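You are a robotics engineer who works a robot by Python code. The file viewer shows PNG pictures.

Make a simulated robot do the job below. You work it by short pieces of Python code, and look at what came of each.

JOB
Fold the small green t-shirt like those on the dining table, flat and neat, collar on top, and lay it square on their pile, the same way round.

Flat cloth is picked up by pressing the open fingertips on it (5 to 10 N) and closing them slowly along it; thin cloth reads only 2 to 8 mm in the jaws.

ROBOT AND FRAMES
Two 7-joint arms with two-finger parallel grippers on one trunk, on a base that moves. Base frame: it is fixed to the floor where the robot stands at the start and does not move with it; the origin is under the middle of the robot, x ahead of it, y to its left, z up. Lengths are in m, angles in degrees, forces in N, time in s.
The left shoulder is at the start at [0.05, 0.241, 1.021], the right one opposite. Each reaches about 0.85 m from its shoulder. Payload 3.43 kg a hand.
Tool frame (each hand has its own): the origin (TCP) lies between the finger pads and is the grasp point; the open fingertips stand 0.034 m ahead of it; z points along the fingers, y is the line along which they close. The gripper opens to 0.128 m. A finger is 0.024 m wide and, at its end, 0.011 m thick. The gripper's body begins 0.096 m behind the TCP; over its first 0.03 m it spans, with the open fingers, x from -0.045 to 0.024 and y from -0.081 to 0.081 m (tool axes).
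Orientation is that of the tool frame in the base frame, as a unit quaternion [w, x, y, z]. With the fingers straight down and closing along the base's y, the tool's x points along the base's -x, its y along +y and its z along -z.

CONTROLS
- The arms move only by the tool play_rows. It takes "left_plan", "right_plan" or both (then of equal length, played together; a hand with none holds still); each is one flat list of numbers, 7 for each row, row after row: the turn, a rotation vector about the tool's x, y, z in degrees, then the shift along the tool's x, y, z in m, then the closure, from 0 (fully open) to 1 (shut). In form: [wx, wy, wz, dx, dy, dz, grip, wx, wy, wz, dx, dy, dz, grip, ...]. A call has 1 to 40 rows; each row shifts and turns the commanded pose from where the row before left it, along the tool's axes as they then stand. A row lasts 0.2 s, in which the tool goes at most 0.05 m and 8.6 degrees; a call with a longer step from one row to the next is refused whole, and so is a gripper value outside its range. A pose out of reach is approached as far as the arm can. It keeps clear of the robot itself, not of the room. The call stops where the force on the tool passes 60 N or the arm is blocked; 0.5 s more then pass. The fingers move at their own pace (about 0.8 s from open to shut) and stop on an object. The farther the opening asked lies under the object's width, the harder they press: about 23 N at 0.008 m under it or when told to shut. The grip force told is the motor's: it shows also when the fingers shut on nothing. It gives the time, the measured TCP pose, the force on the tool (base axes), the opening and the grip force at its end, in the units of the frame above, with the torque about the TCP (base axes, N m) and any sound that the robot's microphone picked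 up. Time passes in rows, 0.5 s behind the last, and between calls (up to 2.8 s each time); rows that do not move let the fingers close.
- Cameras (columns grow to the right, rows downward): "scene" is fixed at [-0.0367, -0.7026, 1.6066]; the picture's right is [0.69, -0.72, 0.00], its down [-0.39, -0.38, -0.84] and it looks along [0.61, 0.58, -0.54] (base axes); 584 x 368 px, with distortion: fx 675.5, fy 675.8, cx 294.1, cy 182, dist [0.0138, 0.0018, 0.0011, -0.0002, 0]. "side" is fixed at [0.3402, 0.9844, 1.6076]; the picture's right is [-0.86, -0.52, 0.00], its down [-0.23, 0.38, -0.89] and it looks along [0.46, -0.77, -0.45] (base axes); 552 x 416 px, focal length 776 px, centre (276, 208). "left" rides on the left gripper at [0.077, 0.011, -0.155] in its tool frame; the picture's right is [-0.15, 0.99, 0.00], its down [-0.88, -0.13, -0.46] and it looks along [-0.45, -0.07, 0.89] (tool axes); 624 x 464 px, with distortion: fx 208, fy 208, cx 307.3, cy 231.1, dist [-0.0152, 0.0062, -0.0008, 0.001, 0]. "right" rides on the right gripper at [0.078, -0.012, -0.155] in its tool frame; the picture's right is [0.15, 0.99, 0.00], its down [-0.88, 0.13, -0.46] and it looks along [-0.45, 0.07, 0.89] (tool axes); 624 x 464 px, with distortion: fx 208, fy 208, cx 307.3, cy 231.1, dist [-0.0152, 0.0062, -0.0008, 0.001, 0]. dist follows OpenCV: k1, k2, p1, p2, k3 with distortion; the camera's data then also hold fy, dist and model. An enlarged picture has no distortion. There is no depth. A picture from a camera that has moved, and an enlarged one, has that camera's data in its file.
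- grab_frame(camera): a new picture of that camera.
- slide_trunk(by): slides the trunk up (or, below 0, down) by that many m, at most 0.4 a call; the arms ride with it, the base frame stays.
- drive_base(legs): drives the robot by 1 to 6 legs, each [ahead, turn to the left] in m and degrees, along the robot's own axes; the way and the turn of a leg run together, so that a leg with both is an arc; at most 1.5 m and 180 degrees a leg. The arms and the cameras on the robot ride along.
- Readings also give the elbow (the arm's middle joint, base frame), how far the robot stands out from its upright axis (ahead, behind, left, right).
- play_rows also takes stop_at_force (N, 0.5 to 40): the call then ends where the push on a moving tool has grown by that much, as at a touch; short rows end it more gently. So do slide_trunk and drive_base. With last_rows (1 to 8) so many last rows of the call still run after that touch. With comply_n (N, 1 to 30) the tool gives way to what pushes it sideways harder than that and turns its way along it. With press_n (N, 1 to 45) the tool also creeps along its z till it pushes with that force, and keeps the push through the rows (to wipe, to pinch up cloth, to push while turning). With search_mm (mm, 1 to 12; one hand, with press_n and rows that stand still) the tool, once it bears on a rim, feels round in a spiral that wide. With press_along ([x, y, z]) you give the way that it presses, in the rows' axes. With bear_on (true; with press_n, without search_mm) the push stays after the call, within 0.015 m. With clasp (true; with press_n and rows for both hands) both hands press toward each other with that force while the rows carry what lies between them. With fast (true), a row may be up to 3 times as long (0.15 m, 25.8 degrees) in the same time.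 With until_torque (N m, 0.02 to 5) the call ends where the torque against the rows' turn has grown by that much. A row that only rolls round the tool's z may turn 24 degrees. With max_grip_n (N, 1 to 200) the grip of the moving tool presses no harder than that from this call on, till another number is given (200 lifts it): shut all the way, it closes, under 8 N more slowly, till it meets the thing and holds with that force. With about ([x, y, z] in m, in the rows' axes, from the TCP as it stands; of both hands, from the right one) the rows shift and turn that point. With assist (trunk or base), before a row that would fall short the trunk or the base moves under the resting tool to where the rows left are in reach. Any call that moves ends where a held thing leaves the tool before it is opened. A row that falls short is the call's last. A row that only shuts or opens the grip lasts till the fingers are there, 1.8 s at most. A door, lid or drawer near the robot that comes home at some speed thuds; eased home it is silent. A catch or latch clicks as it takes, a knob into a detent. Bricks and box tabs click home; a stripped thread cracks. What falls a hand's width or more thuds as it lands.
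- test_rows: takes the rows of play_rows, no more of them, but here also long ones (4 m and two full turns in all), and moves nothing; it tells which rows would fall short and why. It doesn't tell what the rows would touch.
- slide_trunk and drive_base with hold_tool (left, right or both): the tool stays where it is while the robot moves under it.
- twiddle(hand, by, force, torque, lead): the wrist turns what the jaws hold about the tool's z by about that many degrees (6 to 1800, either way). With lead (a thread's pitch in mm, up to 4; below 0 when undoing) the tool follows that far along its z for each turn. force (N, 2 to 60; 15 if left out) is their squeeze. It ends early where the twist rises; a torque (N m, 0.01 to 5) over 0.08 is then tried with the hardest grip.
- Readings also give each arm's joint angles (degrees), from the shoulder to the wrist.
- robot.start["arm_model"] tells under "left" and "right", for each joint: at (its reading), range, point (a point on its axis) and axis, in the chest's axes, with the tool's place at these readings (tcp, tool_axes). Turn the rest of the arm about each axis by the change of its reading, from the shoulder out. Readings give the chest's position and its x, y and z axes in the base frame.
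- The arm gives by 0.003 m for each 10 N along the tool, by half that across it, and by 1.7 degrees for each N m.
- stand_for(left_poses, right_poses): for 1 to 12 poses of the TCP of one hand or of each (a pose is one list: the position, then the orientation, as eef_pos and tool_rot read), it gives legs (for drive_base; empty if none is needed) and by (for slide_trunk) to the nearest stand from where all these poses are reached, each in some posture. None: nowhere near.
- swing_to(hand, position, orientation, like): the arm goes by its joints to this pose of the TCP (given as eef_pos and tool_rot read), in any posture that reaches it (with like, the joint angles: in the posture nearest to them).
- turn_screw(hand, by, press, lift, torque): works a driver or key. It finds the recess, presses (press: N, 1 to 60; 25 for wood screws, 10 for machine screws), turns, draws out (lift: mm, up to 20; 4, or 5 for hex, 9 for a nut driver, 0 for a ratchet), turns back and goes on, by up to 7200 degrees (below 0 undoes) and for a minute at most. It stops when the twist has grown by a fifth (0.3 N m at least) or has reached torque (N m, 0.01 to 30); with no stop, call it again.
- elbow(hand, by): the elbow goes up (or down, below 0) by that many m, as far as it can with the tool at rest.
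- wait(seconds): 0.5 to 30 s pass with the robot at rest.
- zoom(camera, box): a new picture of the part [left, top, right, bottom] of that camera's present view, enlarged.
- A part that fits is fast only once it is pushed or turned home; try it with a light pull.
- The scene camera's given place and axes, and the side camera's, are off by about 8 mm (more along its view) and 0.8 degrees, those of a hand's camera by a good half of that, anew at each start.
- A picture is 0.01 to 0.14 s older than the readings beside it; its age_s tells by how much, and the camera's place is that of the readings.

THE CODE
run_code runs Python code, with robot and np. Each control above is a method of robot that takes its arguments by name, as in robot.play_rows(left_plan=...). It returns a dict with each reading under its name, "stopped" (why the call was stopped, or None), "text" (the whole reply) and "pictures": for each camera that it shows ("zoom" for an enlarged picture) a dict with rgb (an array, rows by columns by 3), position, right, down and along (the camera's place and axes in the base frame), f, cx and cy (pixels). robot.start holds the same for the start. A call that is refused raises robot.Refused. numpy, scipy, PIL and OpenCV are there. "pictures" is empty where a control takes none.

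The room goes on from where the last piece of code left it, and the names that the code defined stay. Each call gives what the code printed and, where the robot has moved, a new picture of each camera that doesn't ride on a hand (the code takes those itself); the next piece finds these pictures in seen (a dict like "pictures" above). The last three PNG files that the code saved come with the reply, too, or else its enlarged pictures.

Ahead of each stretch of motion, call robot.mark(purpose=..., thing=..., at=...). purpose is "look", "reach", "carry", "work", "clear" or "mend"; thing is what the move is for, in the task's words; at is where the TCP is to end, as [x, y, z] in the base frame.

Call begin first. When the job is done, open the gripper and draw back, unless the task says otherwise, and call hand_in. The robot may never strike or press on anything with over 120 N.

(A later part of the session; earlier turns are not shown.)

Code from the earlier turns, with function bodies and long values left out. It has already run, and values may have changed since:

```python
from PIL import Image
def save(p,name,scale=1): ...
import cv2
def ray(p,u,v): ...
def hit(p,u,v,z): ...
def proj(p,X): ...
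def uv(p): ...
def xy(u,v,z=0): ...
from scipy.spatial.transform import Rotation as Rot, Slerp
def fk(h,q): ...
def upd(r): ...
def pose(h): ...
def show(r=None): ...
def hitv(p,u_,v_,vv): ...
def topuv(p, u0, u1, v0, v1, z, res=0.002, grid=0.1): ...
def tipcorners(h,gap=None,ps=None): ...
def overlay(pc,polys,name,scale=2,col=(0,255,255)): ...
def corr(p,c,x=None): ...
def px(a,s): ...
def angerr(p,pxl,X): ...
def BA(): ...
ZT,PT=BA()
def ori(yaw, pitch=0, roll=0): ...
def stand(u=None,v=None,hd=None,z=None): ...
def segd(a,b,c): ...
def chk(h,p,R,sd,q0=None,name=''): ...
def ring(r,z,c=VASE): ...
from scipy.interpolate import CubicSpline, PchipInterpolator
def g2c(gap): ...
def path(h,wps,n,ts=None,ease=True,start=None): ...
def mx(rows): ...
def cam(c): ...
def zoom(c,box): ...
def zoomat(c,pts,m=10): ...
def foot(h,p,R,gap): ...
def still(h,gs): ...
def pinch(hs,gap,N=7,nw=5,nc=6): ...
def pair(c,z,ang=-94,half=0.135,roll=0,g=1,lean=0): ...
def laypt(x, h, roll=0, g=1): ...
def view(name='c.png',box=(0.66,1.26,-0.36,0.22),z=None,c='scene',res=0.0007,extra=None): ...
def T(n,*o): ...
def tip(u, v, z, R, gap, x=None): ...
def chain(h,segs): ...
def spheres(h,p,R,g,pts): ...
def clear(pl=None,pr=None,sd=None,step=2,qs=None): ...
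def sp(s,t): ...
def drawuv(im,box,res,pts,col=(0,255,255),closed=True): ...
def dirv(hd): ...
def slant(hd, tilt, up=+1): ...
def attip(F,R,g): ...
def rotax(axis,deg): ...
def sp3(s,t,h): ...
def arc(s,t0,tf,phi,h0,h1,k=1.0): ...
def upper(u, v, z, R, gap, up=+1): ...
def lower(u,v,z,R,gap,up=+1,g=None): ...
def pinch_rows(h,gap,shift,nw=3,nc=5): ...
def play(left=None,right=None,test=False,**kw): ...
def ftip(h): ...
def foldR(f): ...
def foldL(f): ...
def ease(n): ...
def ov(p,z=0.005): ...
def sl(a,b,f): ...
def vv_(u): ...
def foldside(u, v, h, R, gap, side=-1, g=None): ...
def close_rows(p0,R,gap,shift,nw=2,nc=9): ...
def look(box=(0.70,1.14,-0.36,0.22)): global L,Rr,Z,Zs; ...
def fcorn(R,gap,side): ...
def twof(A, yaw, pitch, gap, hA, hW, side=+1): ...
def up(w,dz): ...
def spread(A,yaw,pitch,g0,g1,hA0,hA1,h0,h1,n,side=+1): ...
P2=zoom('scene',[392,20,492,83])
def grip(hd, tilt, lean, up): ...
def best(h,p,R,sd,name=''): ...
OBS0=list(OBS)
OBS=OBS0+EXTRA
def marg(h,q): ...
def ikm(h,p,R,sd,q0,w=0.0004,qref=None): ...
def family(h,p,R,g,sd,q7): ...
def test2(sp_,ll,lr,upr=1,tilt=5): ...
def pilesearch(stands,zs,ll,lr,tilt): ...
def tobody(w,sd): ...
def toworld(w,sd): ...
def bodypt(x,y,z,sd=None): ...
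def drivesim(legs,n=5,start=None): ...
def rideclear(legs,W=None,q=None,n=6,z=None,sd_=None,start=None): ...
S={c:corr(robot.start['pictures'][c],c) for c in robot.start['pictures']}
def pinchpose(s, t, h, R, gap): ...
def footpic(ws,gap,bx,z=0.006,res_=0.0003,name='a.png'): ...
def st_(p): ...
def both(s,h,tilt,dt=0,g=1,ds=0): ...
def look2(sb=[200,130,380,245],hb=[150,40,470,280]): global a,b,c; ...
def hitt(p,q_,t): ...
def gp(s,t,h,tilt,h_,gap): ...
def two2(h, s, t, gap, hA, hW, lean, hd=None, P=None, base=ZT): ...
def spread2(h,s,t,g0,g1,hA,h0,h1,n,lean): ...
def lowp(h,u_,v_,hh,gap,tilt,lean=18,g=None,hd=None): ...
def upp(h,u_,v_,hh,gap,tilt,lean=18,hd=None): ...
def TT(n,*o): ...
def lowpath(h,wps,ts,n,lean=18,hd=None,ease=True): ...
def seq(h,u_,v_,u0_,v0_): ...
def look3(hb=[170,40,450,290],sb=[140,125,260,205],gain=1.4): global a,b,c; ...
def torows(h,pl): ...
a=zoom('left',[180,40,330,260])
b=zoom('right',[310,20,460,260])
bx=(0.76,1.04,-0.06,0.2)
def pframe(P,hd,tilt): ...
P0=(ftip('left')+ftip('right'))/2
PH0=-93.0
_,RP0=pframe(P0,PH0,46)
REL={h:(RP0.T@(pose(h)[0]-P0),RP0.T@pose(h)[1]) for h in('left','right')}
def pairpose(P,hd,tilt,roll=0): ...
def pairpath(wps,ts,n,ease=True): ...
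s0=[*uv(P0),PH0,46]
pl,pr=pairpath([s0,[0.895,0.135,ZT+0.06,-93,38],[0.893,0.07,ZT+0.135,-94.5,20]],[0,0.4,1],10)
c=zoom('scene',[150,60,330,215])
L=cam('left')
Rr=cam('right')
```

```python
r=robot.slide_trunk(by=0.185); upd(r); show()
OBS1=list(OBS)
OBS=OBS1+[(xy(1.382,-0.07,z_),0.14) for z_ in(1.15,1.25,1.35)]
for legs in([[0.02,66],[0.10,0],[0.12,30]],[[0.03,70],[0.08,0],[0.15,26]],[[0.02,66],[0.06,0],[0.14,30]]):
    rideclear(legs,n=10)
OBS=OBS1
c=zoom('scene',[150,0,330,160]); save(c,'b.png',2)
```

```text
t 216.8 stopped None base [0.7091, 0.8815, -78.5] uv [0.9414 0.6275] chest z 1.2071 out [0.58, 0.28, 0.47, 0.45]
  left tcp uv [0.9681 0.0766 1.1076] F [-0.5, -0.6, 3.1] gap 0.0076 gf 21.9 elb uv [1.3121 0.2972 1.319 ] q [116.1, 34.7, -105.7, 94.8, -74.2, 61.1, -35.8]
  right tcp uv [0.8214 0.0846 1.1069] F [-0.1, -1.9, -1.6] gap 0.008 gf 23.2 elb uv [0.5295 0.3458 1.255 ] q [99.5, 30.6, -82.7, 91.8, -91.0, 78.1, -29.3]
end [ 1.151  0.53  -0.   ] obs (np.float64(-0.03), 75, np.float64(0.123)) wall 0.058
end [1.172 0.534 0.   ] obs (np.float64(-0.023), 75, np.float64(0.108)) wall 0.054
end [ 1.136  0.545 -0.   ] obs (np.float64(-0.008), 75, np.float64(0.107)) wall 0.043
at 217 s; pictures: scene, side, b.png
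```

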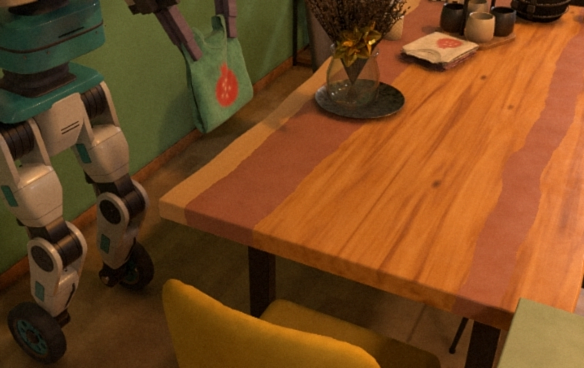

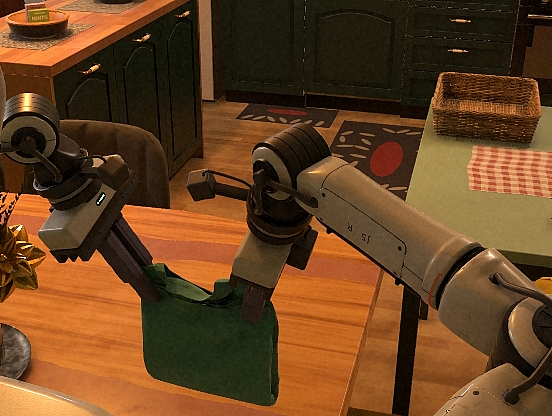

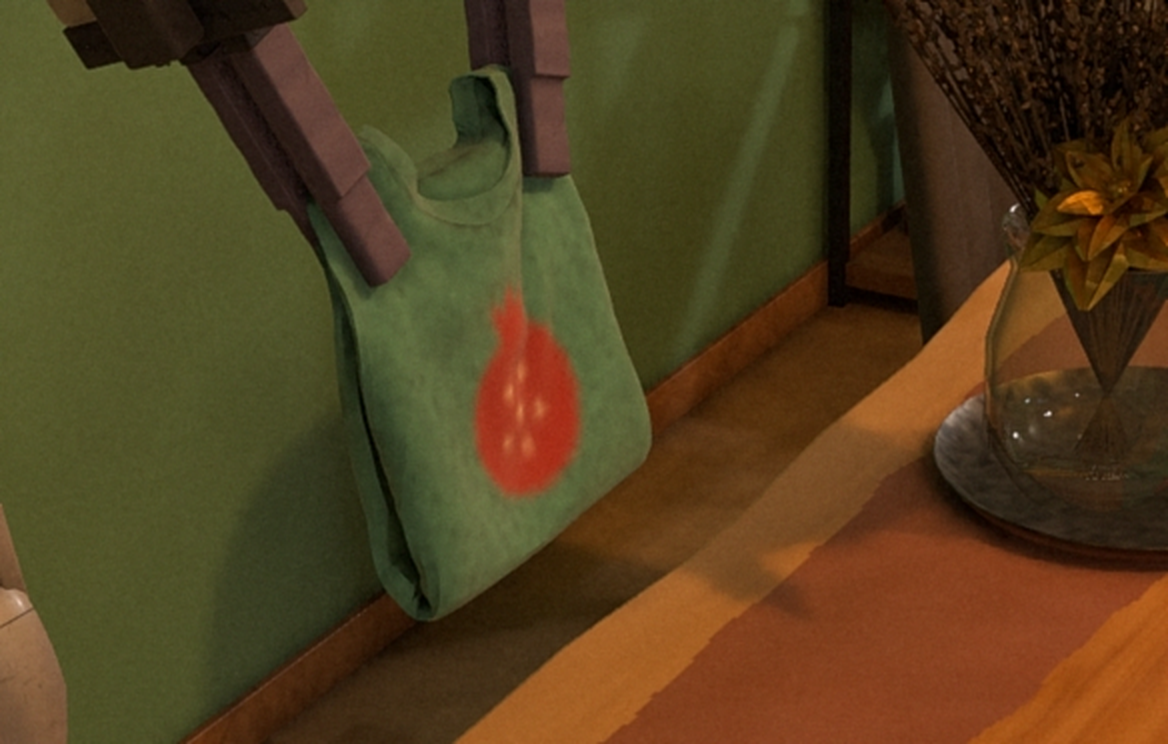

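```python
d=zoom('side',[110,245,310,416]); save(d,'a.png',2)
print(d['rgb'].shape)
```

```text
(416, 552, 3)
at 217 s; pictures: a.png
```

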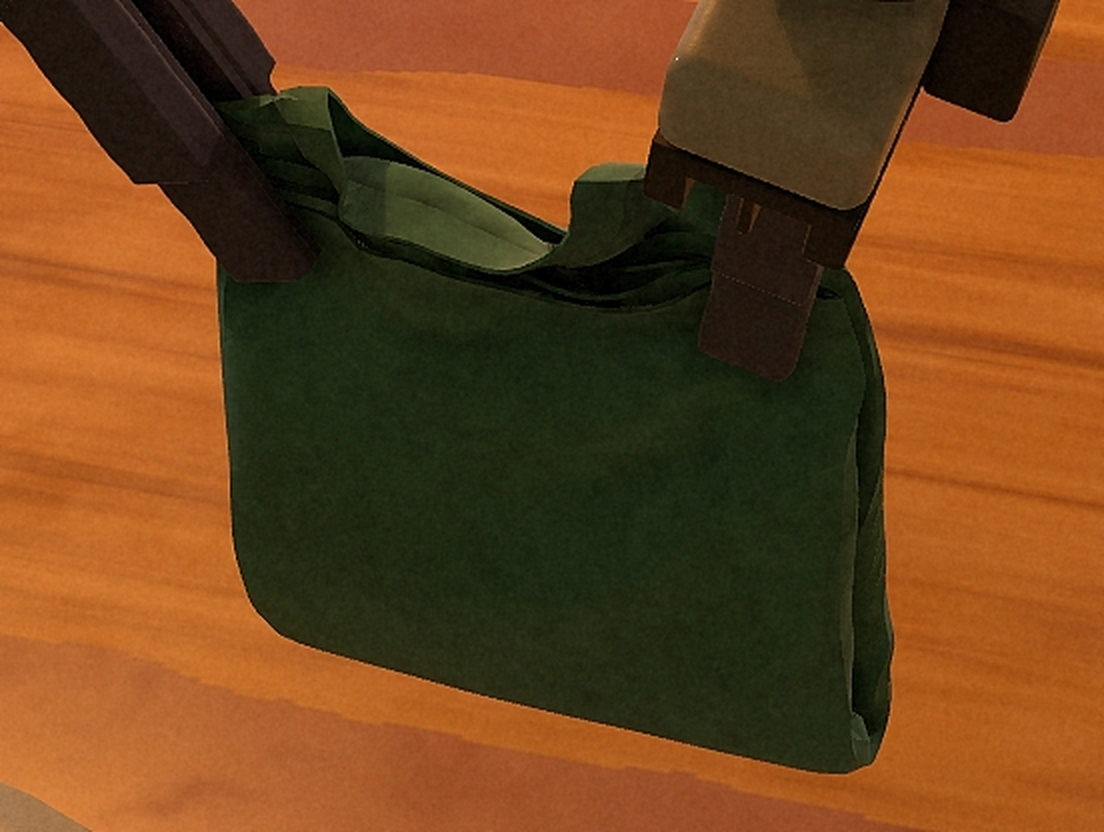

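```python
xN=TT('botN',(c,(428,620),2),(d,(868,765),2)); xF=TT('botF',(c,(640,468),2),(d,(275,632),2))
Pm=(ftip('left')+ftip('right'))/2; print(uv(Pm),uv(ftip('left')),uv(ftip('right')))
for x in(xN,xF): print((x-Pm)@dirv(-94.5),(x-Pm)@dirv(-4.5),(x-Pm)[2])
OBS=OBS1+[(xy(1.382,-0.07,z_),0.14) for z_ in(1.15,1.25,1.35)]
rideclear([[0.02,62]],n=20); OBS=OBS1
robot.mark(purpose='carry',thing='small green t-shirt (folded)',at=list(xy(1.39,0.24,1.107)))
r=robot.drive_base(legs=[[0.02,62]]); upd(r); show()
L=cam('left'); Rr=cam('right')
Image.fromarray(np.hstack([L['rgb'],Rr['rgb']])).resize((1872,696),Image.LANCZOS).save('h.png')
```

```text
botN [0.8081 0.0458] h 0.160 [0.0018, 0.0018]
botF [0.9854 0.0326] h 0.161 [0.0022, 0.0022]
[0.8927 0.0698 1.0768] [0.9557 0.0671 1.0774] [0.8297 0.0725 1.0762]
0.03051689979516364 -0.08247198731936277 -0.15817508602844643
0.029767531450358937 0.09539878374788456 -0.156988847322602
end [  0.949   0.61  -34.   ] obs (np.float64(0.062), 63, np.float64(0.257)) wall 0.209
t 220.7 stopped None base [0.7228, 0.872, -16.6] uv [0.9516 0.6143] chest z 1.2071 out [0.58, 0.28, 0.47, 0.45]
  left tcp uv [1.4477 0.3712 1.1086] F [0.7, 0.3, 3.9] gap 0.0074 gf 21.8 elb uv [1.4168 0.779  1.32  ] q [116.2, 34.8, -105.6, 94.9, -74.3, 61.2, -35.7]
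  right tcp uv [1.3702 0.2457 1.1076] F [2.5, -0.6, -1.6] gap 0.0078 gf 23.2 elb uv [1.0013 0.1132 1.255 ] q [99.5, 30.8, -82.5, 91.9, -90.8, 78.1, -29.8]
at 221 s; pictures: scene, side, h.png
```

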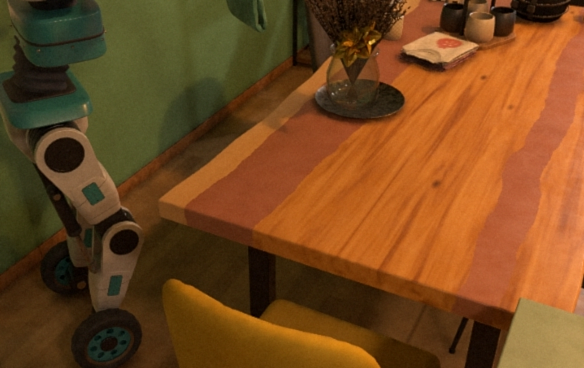

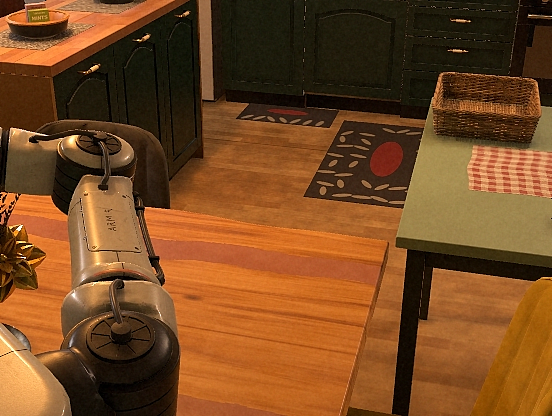

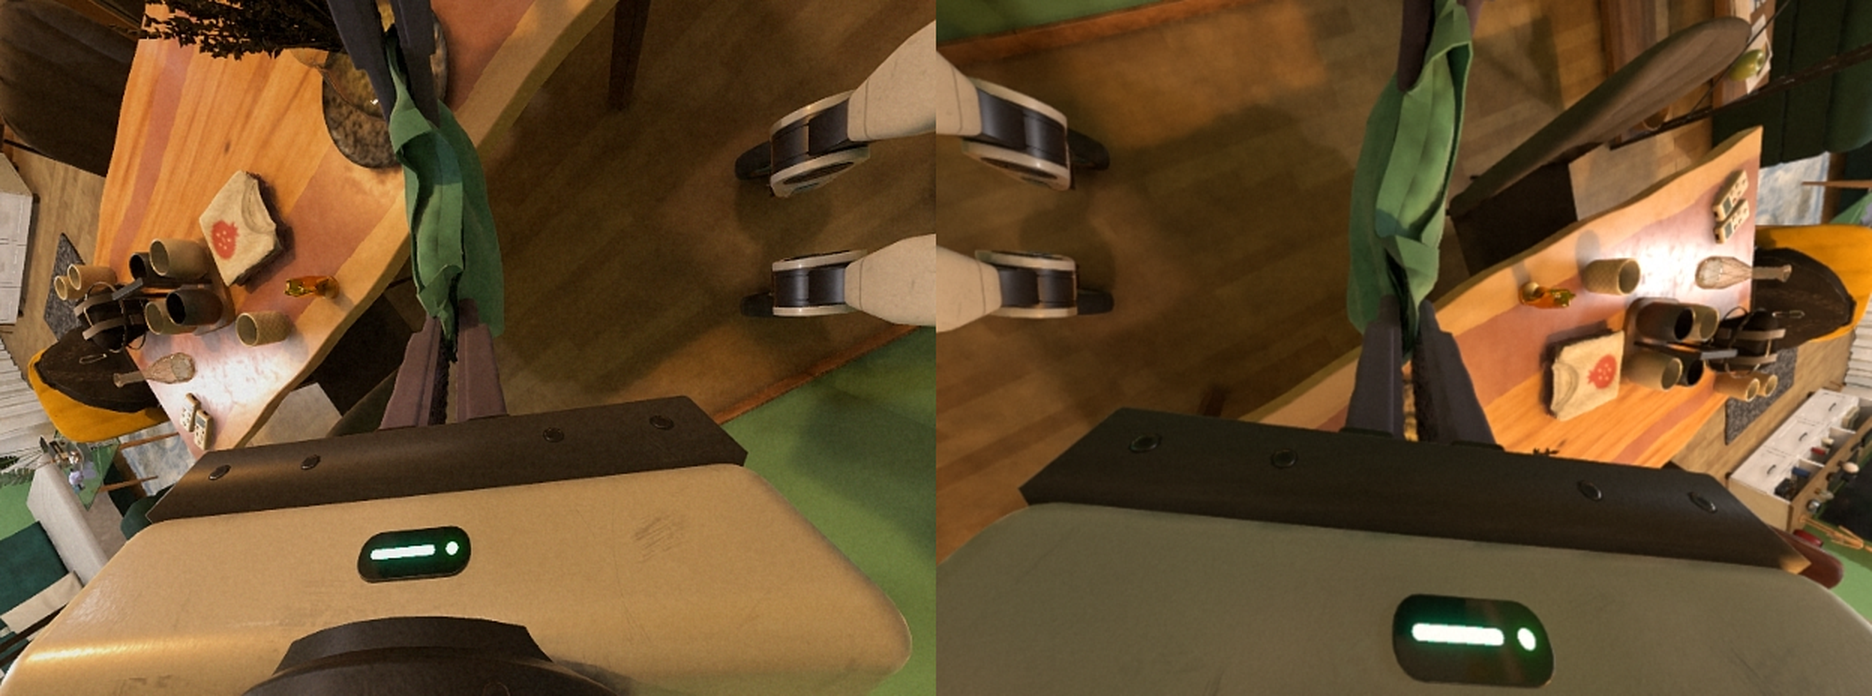

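```python
A1=zoom('left',[70,100,240,245]); B1=zoom('right',[370,150,540,295]); L1,R1=L,Rr
Image.fromarray(np.hstack([A1['rgb'],B1['rgb']])).resize((1872,687),Image.LANCZOS).save('a.png')
B2=zoom('right',[310,0,580,200]); A2=zoom('left',[70,0,290,130])
Image.fromarray(np.clip((np.hstack([A2['rgb'],B2['rgb']])/255.)**0.6*280,0,255).astype(np.uint8)).resize((1872,687),Image.LANCZOS).save('b.png')
bx=(1.2,2.7,-0.7,0.6)
Image.fromarray(np.hstack([topuv(p,*bx,ZT,0.002,0.1) for p in(L1,R1)])).save('c.png')
print(uv(np.array(L1['position'])),uv(np.array(R1['position'])))
```

```text
[1.3758 0.3971 1.2662] [1.3278 0.3052 1.2501]
at 225 s; pictures: a.png, b.png, c.png
```

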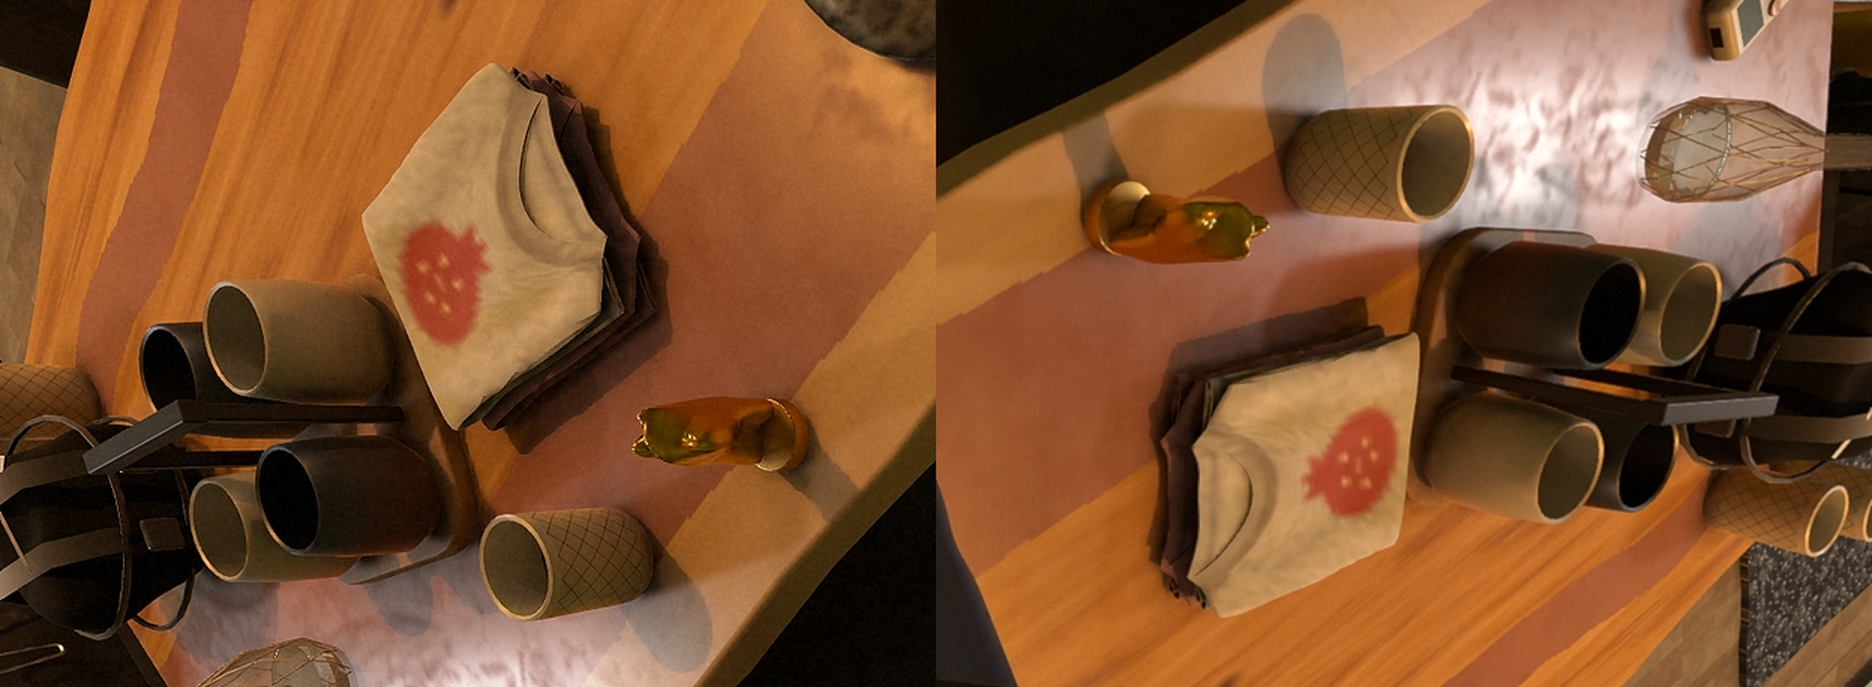

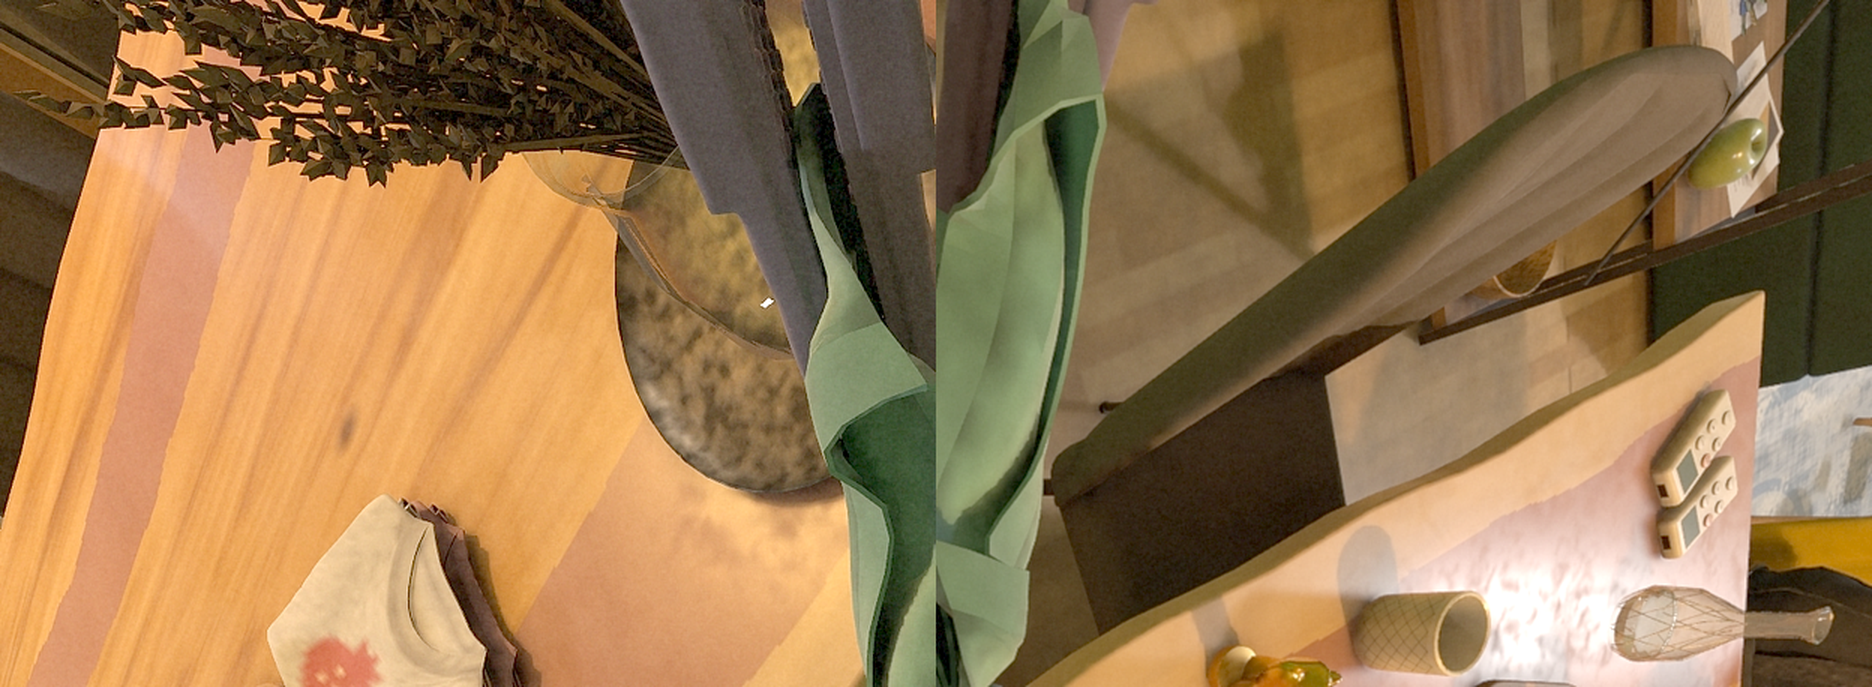

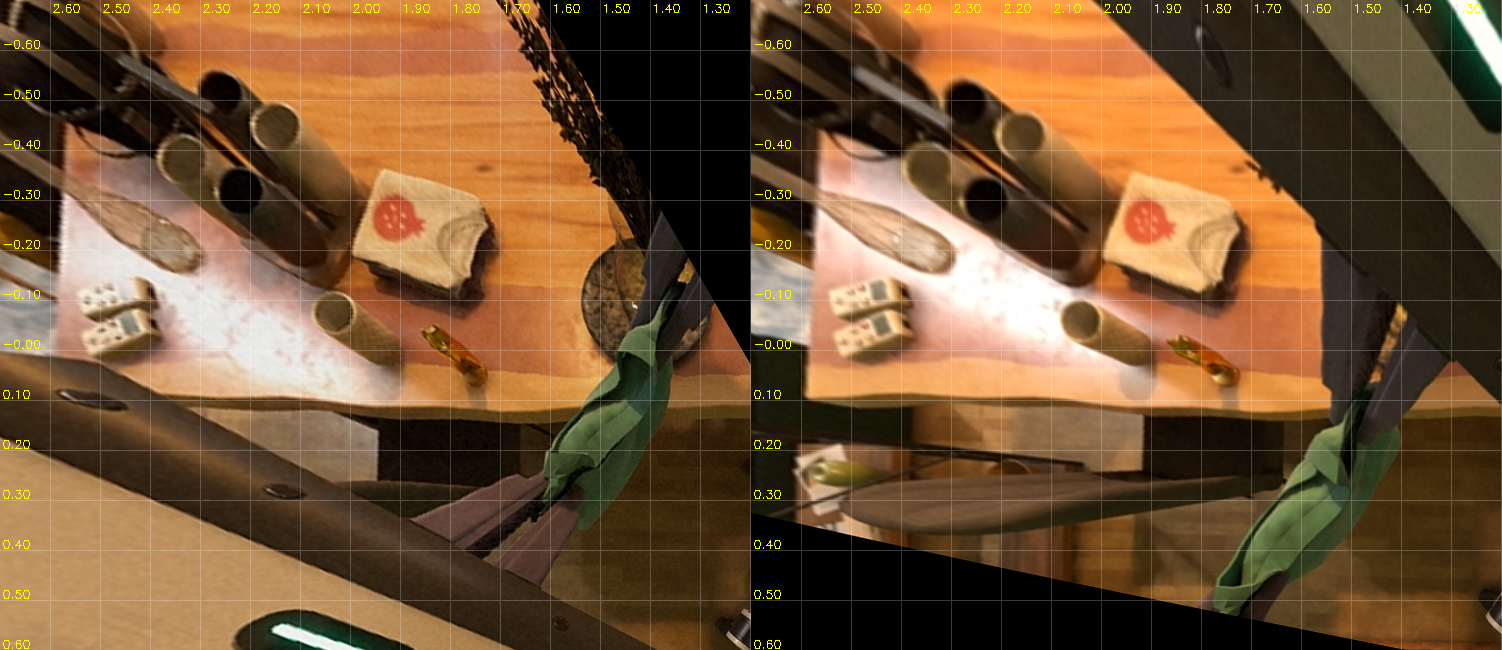

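```python
k=1.5; o=936
P3=zoom('scene',[280,0,440,100]); save(P3,'a.png',2)
def TB(n,qa,qb,qs=None,Ap=A1,Bp=B1):
    ob=[(Ap,qa,k),(Bp,(qb[0]-o,qb[1]),k)]+([(P2,qs,2)] if qs else [])
    x=TT(n,*ob); return x
TB('figtop',(632,447),(1268,224)); print('figbase',uv(hit(A1,*px((785,435),k),ZT+0.008)),uv(hit(B1,*px((1112-o,218),k),ZT+0.008)))
TB('cuprim',(516,568),(1437,163)); TB('mug_beige',(237,339),(1566,469)); TB('mug_black',(290,499),(1611,313)); TB('handle',(178,402),(1668,420)); TB('handle2',(85,460),(1777,405))
pf={}
pf['foldA']=TB('foldA',(452,430),(1416,334),(505,143)); pf['foldF']=TB('foldF',(362,215),(1396,541),(1012,300))
pf['shA']=TB('shA',(603,308),(1228,383),(120,318)); pf['shF']=TB('shF',(493,63),(1221,617),(665,497))
pf['neckA']=TB('neckA',(607,238),(1195,436),(175,402)); pf['neckF']=TB('neckF',(545,95),(1190,578),(482,503))
print({k_:v_.round(4).tolist() for k_,v_ in pf.items()})
def axisz(p,q_,s=1):
    o_,d_=ray(p,*px(q_,s)); Vx=xy(1.382,-0.07,0); t=((Vx-o_)[:2]@d_[:2])/(d_[:2]@d_[:2]); return [uv(o_+d_*tt).round(3).tolist() for tt in(t*0.75,t,t*1.2)]
print('twig',axisz(A2,(15,100),k),axisz(A2,(180,30),k),axisz(A2,(375,185),k))
sc=cam('scene'); print('wheels',uv(hit(sc,107,342,0.1)),uv(hit(sc,58,270,0.1)))
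```

```text
figtop [1.7688 0.0398] h 0.093 [0.0004, 0.0004]
figbase [1.74   0.0587 0.7665] [1.7388 0.0527 0.7665]
cuprim [ 1.9406 -0.0078] h 0.070 [0.0005, 0.0005]
mug_beige [ 2.0186 -0.3033] h 0.083 [0.0006, 0.0006]
mug_black [ 2.0767 -0.1958] h 0.085 [0.0009, 0.0009]
handle [ 2.0147 -0.2339] h 0.147 [0.0016, 0.0016]
handle2 [ 2.1496 -0.3061] h 0.145 [0.0007, 0.0007]
foldA [ 1.9487 -0.1475] h 0.037 [0.0022, 0.0026, 0.0005]
foldF [ 1.8926 -0.3074] h 0.036 [0.0008, 0.0009, 0.0004]
shA [ 1.7726 -0.087 ] h 0.034 [0.0009, 0.0008, 0.0017]
shF [ 1.7174 -0.2555] h 0.034 [0.0017, 0.0018, 0.0006]
neckA [ 1.7397 -0.1145] h 0.028 [0.0017, 0.002, 0.0005]
neckF [ 1.704  -0.2107] h 0.030 [0.0015, 0.0016, 0.0002]
{'foldA': [1.9029, 0.4453, 0.7952], 'foldF': [1.8974, 0.276, 0.7948], 'shA': [1.7168, 0.4501, 0.7926], 'shF': [1.7147, 0.2727, 0.7926], 'neckA': [1.6936, 0.414, 0.7862], 'neckF': [1.6885, 0.3114, 0.7882]}
twig [[1.48, 0.079, 1.138], [1.515, -0.027, 1.096], [1.542, -0.111, 1.061]] [[1.452, 0.063, 1.108], [1.477, -0.048, 1.055], [1.497, -0.137, 1.013]] [[1.458, 0.066, 1.061], [1.485, -0.045, 0.993], [1.507, -0.133, 0.939]]
wheels [0.819  0.4642 0.1   ] [1.0121 0.8276 0.1   ]
at 228 s; pictures: a.png
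```

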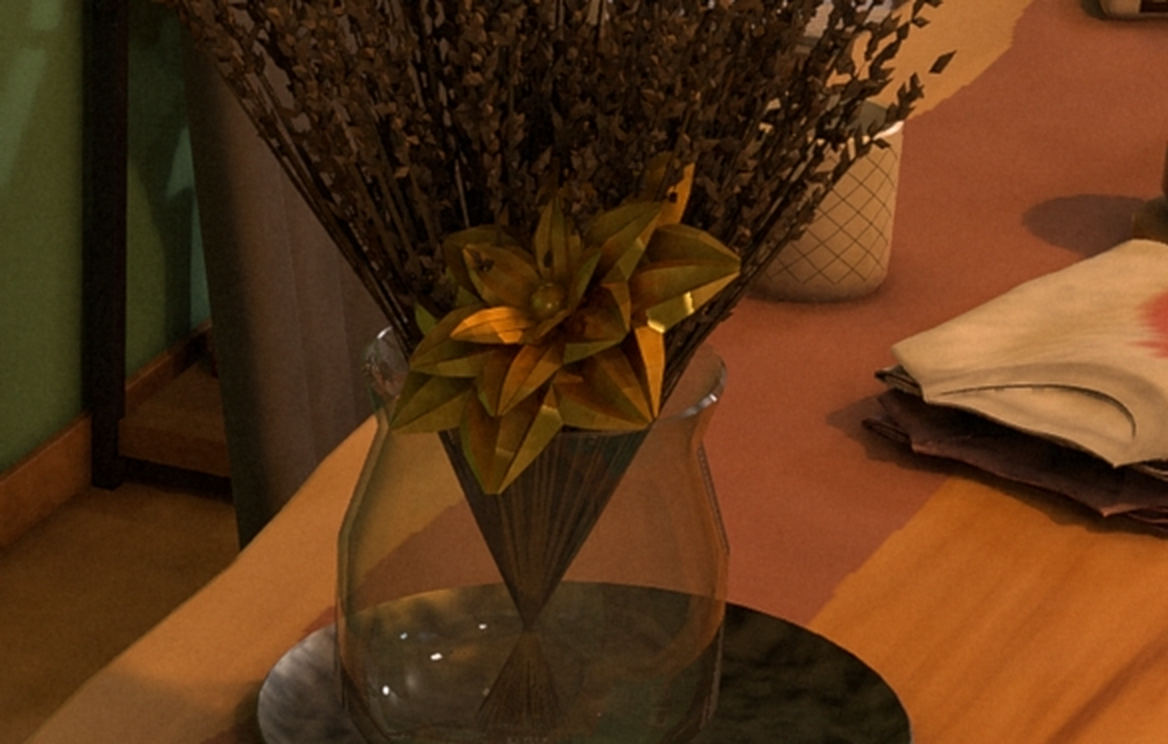

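```python
for n_,q_,zs in[('back bottom near',(1055,462),(0.40,0.46,0.52)),('seat near/table',(1100,632),(0.42,0.48)),('foot1',(1105,407),(0.0,0.02)),('foot2',(1045,487),(0.0,0.1,0.2)),('back top far',(1700,48),(0.8,0.89,0.95)),('back mid',(1480,120),(0.8,0.89)),('seat far rear',(1420,325),(0.42,0.48))]:
    print(n_,[uv(hit(B2,*px((q_[0]-o,q_[1]),k),z_))[:2].round(3).tolist() for z_ in zs])
for q_ in[(185,20),(205,200),(228,420),(240,545)]:
    print('scene',[hitv(P3,*px(q_,2),vv).round(3).tolist() for vv in(0.28,0.34,0.38)])
Z1=zoom('right',[300,90,420,190]); Z2=zoom('left',[150,160,330,300])
Image.fromarray(np.clip((np.hstack([Z2['rgb'],Z1['rgb']])/255.)**0.5*300,0,255).astype(np.uint8)).resize((1872,687),Image.LANCZOS).save('a.png')
```

```text
back bottom near [[1.88, 0.252], [1.841, 0.256], [1.802, 0.26]]
seat near/table [[1.849, 0.031], [1.812, 0.051]]
foot1 [[2.281, 0.275], [2.265, 0.276]]
foot2 [[2.102, 0.196], [2.04, 0.204], [1.978, 0.213]]
back top far [[2.368, 0.343], [2.16, 0.336], [2.022, 0.331]]
back mid [[2.075, 0.361], [1.925, 0.35]]
seat far rear [[2.531, 0.194], [2.444, 0.202]]
scene [[1.819, 0.28, 0.876], [1.95, 0.34, 0.83], [2.038, 0.38, 0.799]]
scene [[1.845, 0.28, 0.781], [1.978, 0.34, 0.728], [2.067, 0.38, 0.693]]
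scene [[1.877, 0.28, 0.656], [2.012, 0.34, 0.595], [2.102, 0.38, 0.555]]
scene [[1.895, 0.28, 0.581], [2.031, 0.34, 0.516], [2.122, 0.38, 0.472]]
at 231 s; pictures: a.png
```

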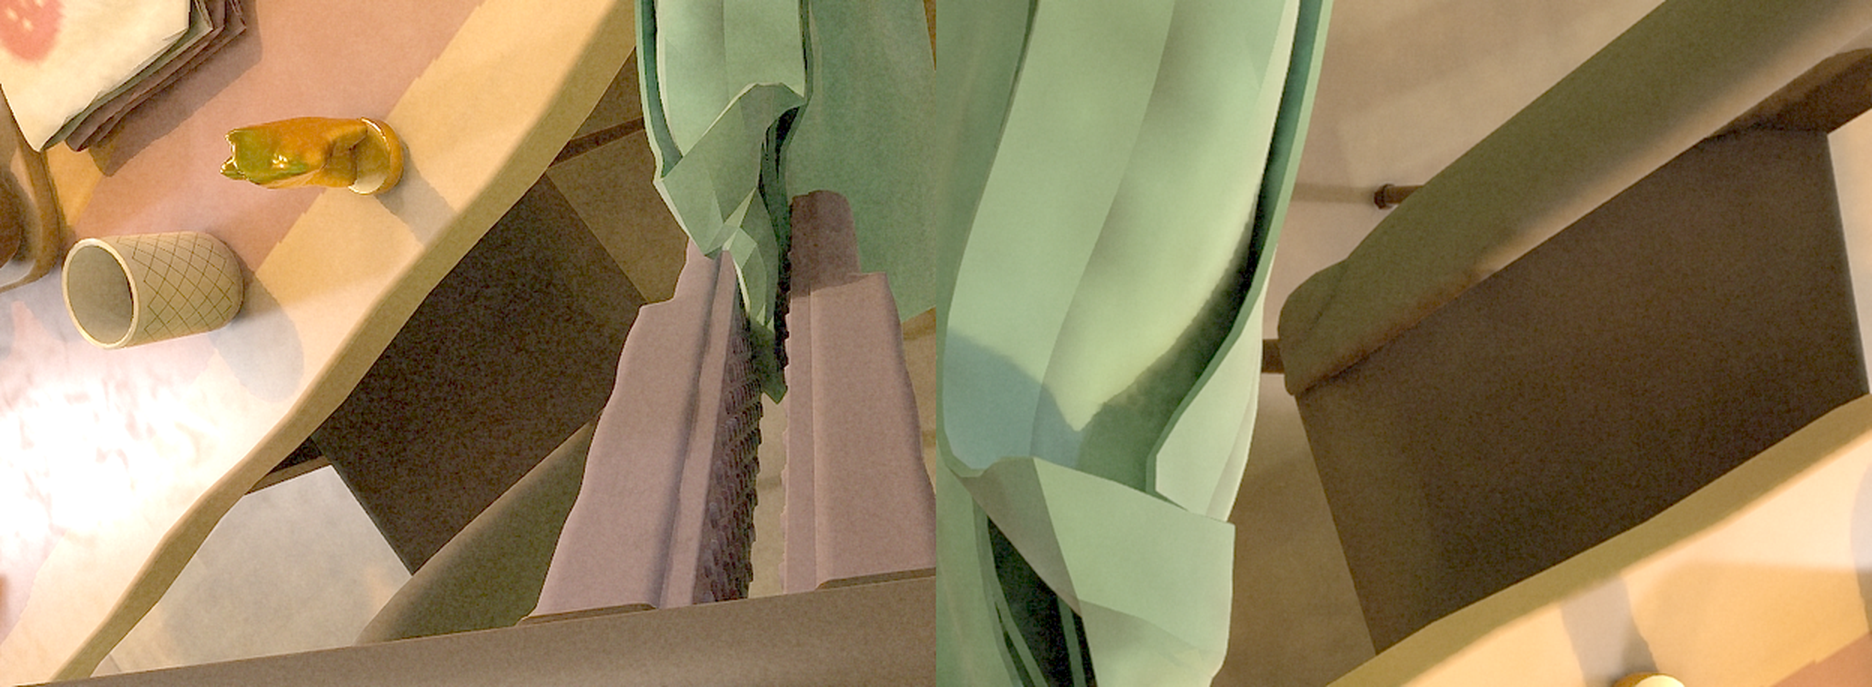

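```python
pics={k_:globals()[k_] for k_ in globals() if isinstance(globals()[k_],dict) and 'rgb' in globals()[k_]}
pics.update({'S'+k_:v_ for k_,v_ in S.items()})
tiles=[]
for k_,p in pics.items():
    X=xy(1.382,-0.07,1.14); w=proj(p,X[None])[0]; dep=(X-np.array(p['position']))@np.array(p['along'])
    if dep>0.05 and -20<w[0]<p['rgb'].shape[1]+20 and -20<w[1]<p['rgb'].shape[0]+20:
        print(k_,w.round(),round(dep,2),p['f'],uv(np.array(p['position'])))
        im=np.clip(p['rgb']*1.5,0,255).astype(np.uint8).copy()
        for z_,col in[(1.10,(0,255,0)),(1.15,(255,255,0)),(1.2,(255,0,0))]:
            ring=np.array([xy(1.382+0.1*np.cos(t),-0.07+0.1*np.sin(t),z_) for t in np.linspace(0,6.28,30)])
            cv2.polylines(im,[proj(p,ring).astype(np.int32)],True,col,1)
        cv2.putText(im,k_,(5,20),0,0.7,(255,255,255),2); tiles.append(cv2.resize(im,(624,464)))
if tiles:
    while len(tiles)%3: tiles.append(np.zeros_like(tiles[0]))
    Image.fromarray(np.vstack([np.hstack(tiles[i:i+3]) for i in range(0,min(len(tiles),6),3)])).save('a.png')
```

```text
Rr [434. 443.] 0.25 208.0 [1.3278 0.3052 1.2501]
R1 [434. 443.] 0.25 208.0 [1.3278 0.3052 1.2501]
at 231 s; pictures: a.png
```

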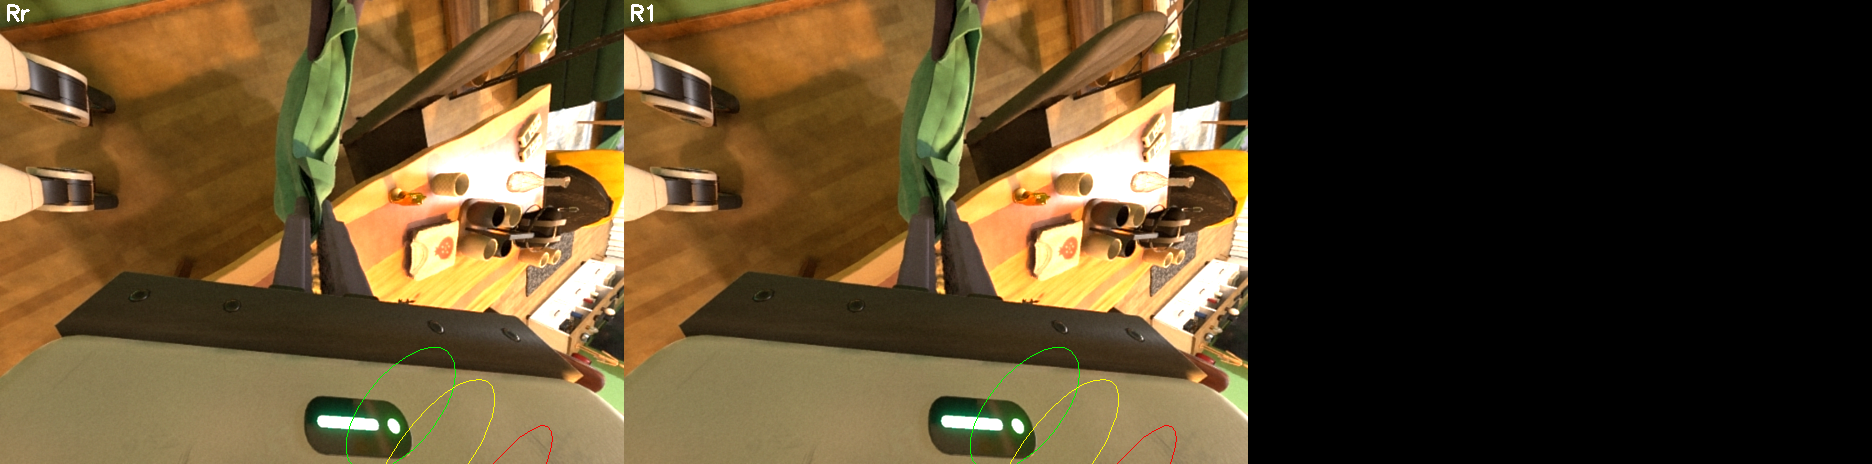

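```python
def rings(p,zs=(1.05,1.10,1.15),r_=0.1,gain=1.5,sc_=1):
    im=np.clip(p['rgb']*gain,0,255).astype(np.uint8).copy()
    for z_,col in zip(zs,[(0,255,255),(0,255,0),(255,255,0)]):
        ring=np.array([xy(1.382+r_*np.cos(t),-0.07+r_*np.sin(t),z_) for t in np.linspace(0,6.28,40)])
        cv2.polylines(im,[proj(p,ring).astype(np.int32)],True,col,1)
        w=proj(p,xy(1.382,-0.07,z_)[None])[0]; cv2.circle(im,(int(w[0]),int(w[1])),3,col,-1)
    return im
Z3=zoom('left',[0,0,260,120]); Z4=zoom('side',[0,130,130,300]); Z5=zoom('scene',[270,0,440,110])
ims=[rings(Z3),rings(Z4),rings(Z5)]
Image.fromarray(np.hstack([cv2.resize(i,(624,464)) for i in ims])).save('a.png')
```

```text
at 235 s; pictures: a.png
```

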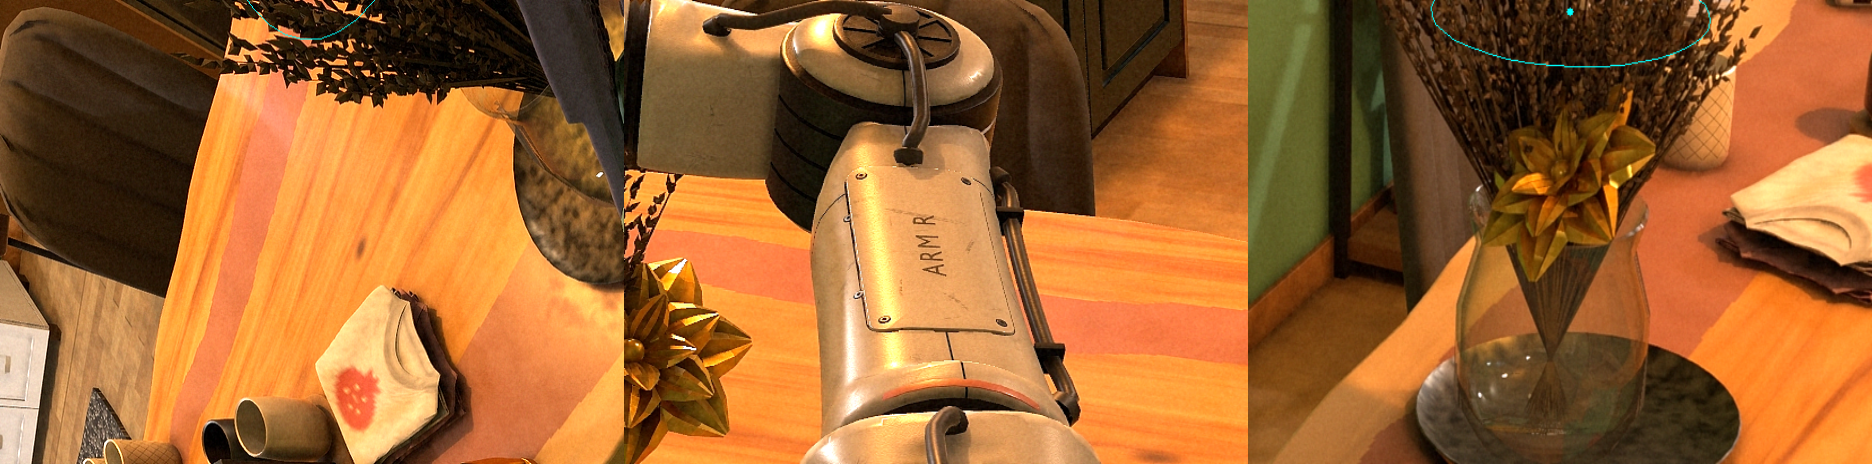

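```python
DOME=[(xy(1.382+r_*np.cos(t),-0.07+r_*np.sin(t),z_),0.03) for r_,z_,m_ in[(0,1.12,1),(0.05,1.118,6),(0.09,1.105,10),(0.12,1.075,14)] for t in np.arange(m_)*2*np.pi/m_]
THINGS=[(xy(1.745,0.052,ZT+z_),0.03) for z_ in(0.03,0.07,0.105)]+[(xy(1.925,0.01,ZT+z_),0.045) for z_ in(0.04,0.07)]
THINGS+=[(xy(u_,v_,ZT+z_),0.052) for u_,v_ in[(1.985,-0.285),(2.04,-0.18),(2.08,-0.335),(2.135,-0.23)] for z_ in(0.05,0.085)]
THINGS+=[(xy(1.99+0.135*t,-0.22-0.07*t,ZT+z_),0.02) for t in np.linspace(0,1,5) for z_ in(0.13,0.17)]
CHAIR=[(xy(u_,0.33,z_),0.05) for u_ in np.arange(1.89,2.26,0.06) for z_ in(0.7,0.78,0.85)]
OBS=OBS0+DOME+THINGS+CHAIR
OC=np.array([o_[0] for o_ in OBS]);OR=np.array([o_[1] for o_ in OBS])
PHF=-18.3
def pairb(x,y,z,tilt,hd=PHF): return pairpose(np.array([x,y,z]),hd+1.5,tilt)
def fam2(h,w,sd,q7):
    out=[]
    for q1,q3 in[(80,-85),(95,-105),(110,-125),(125,-143),(140,-144)]:
        q0=np.array([q1,15,q3,80,-85+(q1-95)*0.8,65,q7],float)
        q,e,ea=ikm(h,w[0],w[1],sd,q0,w=0.001)
        if e<0.003 and ea<1.0:
            pts=fk(h,q)[2]@sd[1]+sd[0]; Sp=spheres(h,*w,pts)
            d_=(np.linalg.norm(Sp[0][:,None]-OC[None],axis=2)-Sp[1][:,None]-OR[None])
            out.append((round(d_.min(),3),int(d_.min(1).argmin()),np.round(q).astype(int).tolist(),uv(pts[3]).round(2).tolist()))
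    return out
for (u_,v_,hd_) in[(1.5,0.32,-35),(1.5,0.32,-50),(1.5,0.32,-62),(1.5,0.32,-75),(1.53,0.4,-55),(1.45,0.32,-50)]:
    sd=stand(u_,v_,hd_,1.225); print('==',u_,v_,hd_)
    for tl in(12,25):
        W=pairb(1.745,0.361,0.815,tl)
        FR_=fam2('right',W[1],sd,-80); FL_=fam2('left',W[0],sd,0)
        print(tl,'R',sorted(FR_)[::-1][:1],[f[0] for f in FR_],'L',FL_[1:2])
```

```text
== 1.5 0.32 -35
12 R [(np.float64(0.018), 37, [101, 46, -142, 76, -43, 41, -107], [1.46, -0.21, 1.25])] [np.float64(-0.043), np.float64(-0.021), np.float64(-0.003), np.float64(0.011), np.float64(0.018)] L [(np.float64(0.065), 22, [82, -14, -113, 65, -107, 50, 14], [1.87, 0.25, 1.18])]
25 R [(np.float64(0.006), 37, [100, 57, -140, 87, -47, 26, -112], [1.41, -0.22, 1.24])] [np.float64(-0.044), np.float64(-0.025), np.float64(-0.011), np.float64(0.0), np.float64(0.006)] L [(np.float64(0.053), 24, [81, -17, -116, 71, -125, 57, 29], [1.85, 0.24, 1.17])]
== 1.5 0.32 -50
12 R [(np.float64(-0.004), 36, [91, 22, -132, 54, -39, 51, -113], [1.46, -0.16, 1.22])] [np.float64(-0.068), np.float64(-0.047), np.float64(-0.028), np.float64(-0.012), np.float64(-0.004)] L [(np.float64(0.065), 22, [83, 7, -111, 83, -117, 55, 29], [1.93, 0.21, 1.18])]
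25 R [(np.float64(-0.011), 36, [91, 33, -129, 69, -43, 34, -117], [1.4, -0.18, 1.22])] [np.float64(-0.074), np.float64(-0.051), np.float64(-0.032), np.float64(-0.017), np.float64(-0.011)] L [(np.float64(0.053), 24, [82, 2, -114, 87, -133, 65, 40], [1.91, 0.2, 1.17])]
== 1.5 0.32 -62
12 R [(np.float64(-0.028), 35, [81, -2, -128, 21, -35, 65, -123], [1.48, -0.09, 1.17])] [np.float64(-0.053), np.float64(-0.046), np.float64(-0.039), np.float64(-0.032), np.float64(-0.028)] L [(np.float64(0.065), 22, [82, 23, -110, 97, -124, 59, 39], [1.96, 0.18, 1.18])]
25 R [(np.float64(-0.036), 35, [85, 13, -123, 49, -39, 44, -124], [1.41, -0.13, 1.19])] [np.float64(-0.101), np.float64(-0.08), np.float64(-0.06), np.float64(-0.044), np.float64(-0.036)] L [(np.float64(0.053), 24, [81, 16, -113, 99, -137, 70, 48], [1.94, 0.16, 1.17])]
== 1.5 0.32 -75
12 R [] [] L [(np.float64(0.065), 22, [80, 41, -109, 109, -131, 63, 47], [1.99, 0.15, 1.18])]
25 R [] [] L [(np.float64(0.053), 24, [80, 33, -113, 111, -142, 76, 56], [1.96, 0.12, 1.17])]
== 1.53 0.4 -55
12 R [] [] L [(np.float64(0.065), 22, [83, -3, -113, 65, -108, 52, 23], [1.9, 0.23, 1.18])]
25 R [(np.float64(-0.045), 34, [82, 22, -122, 36, -32, 54, -137], [1.45, -0.07, 1.17])] [np.float64(-0.093), np.float64(-0.083), np.float64(-0.068), np.float64(-0.053), np.float64(-0.045)] L [(np.float64(0.053), 24, [83, -8, -117, 68, -123, 59, 36], [1.88, 0.22, 1.18])]
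== 1.45 0.32 -50
12 R [(np.float64(-0.025), 36, [86, 12, -130, 37, -36, 57, -115], [1.46, -0.14, 1.19])] [np.float64(-0.072), np.float64(-0.055), np.float64(-0.041), np.float64(-0.03), np.float64(-0.025)] L [(np.float64(0.065), 22, [84, 11, -111, 81, -114, 51, 22], [1.89, 0.23, 1.18])]
25 R [(np.float64(-0.019), 36, [88, 25, -126, 58, -40, 38, -117], [1.39, -0.17, 1.2])] [np.float64(-0.079), np.float64(-0.052), np.float64(-0.037), np.float64(-0.025), np.float64(-0.019)] L [(np.float64(0.053), 24, [82, 8, -113, 86, -132, 61, 35], [1.88, 0.22, 1.17])]
at 235 s; pictures: none, as the robot has not moved
```

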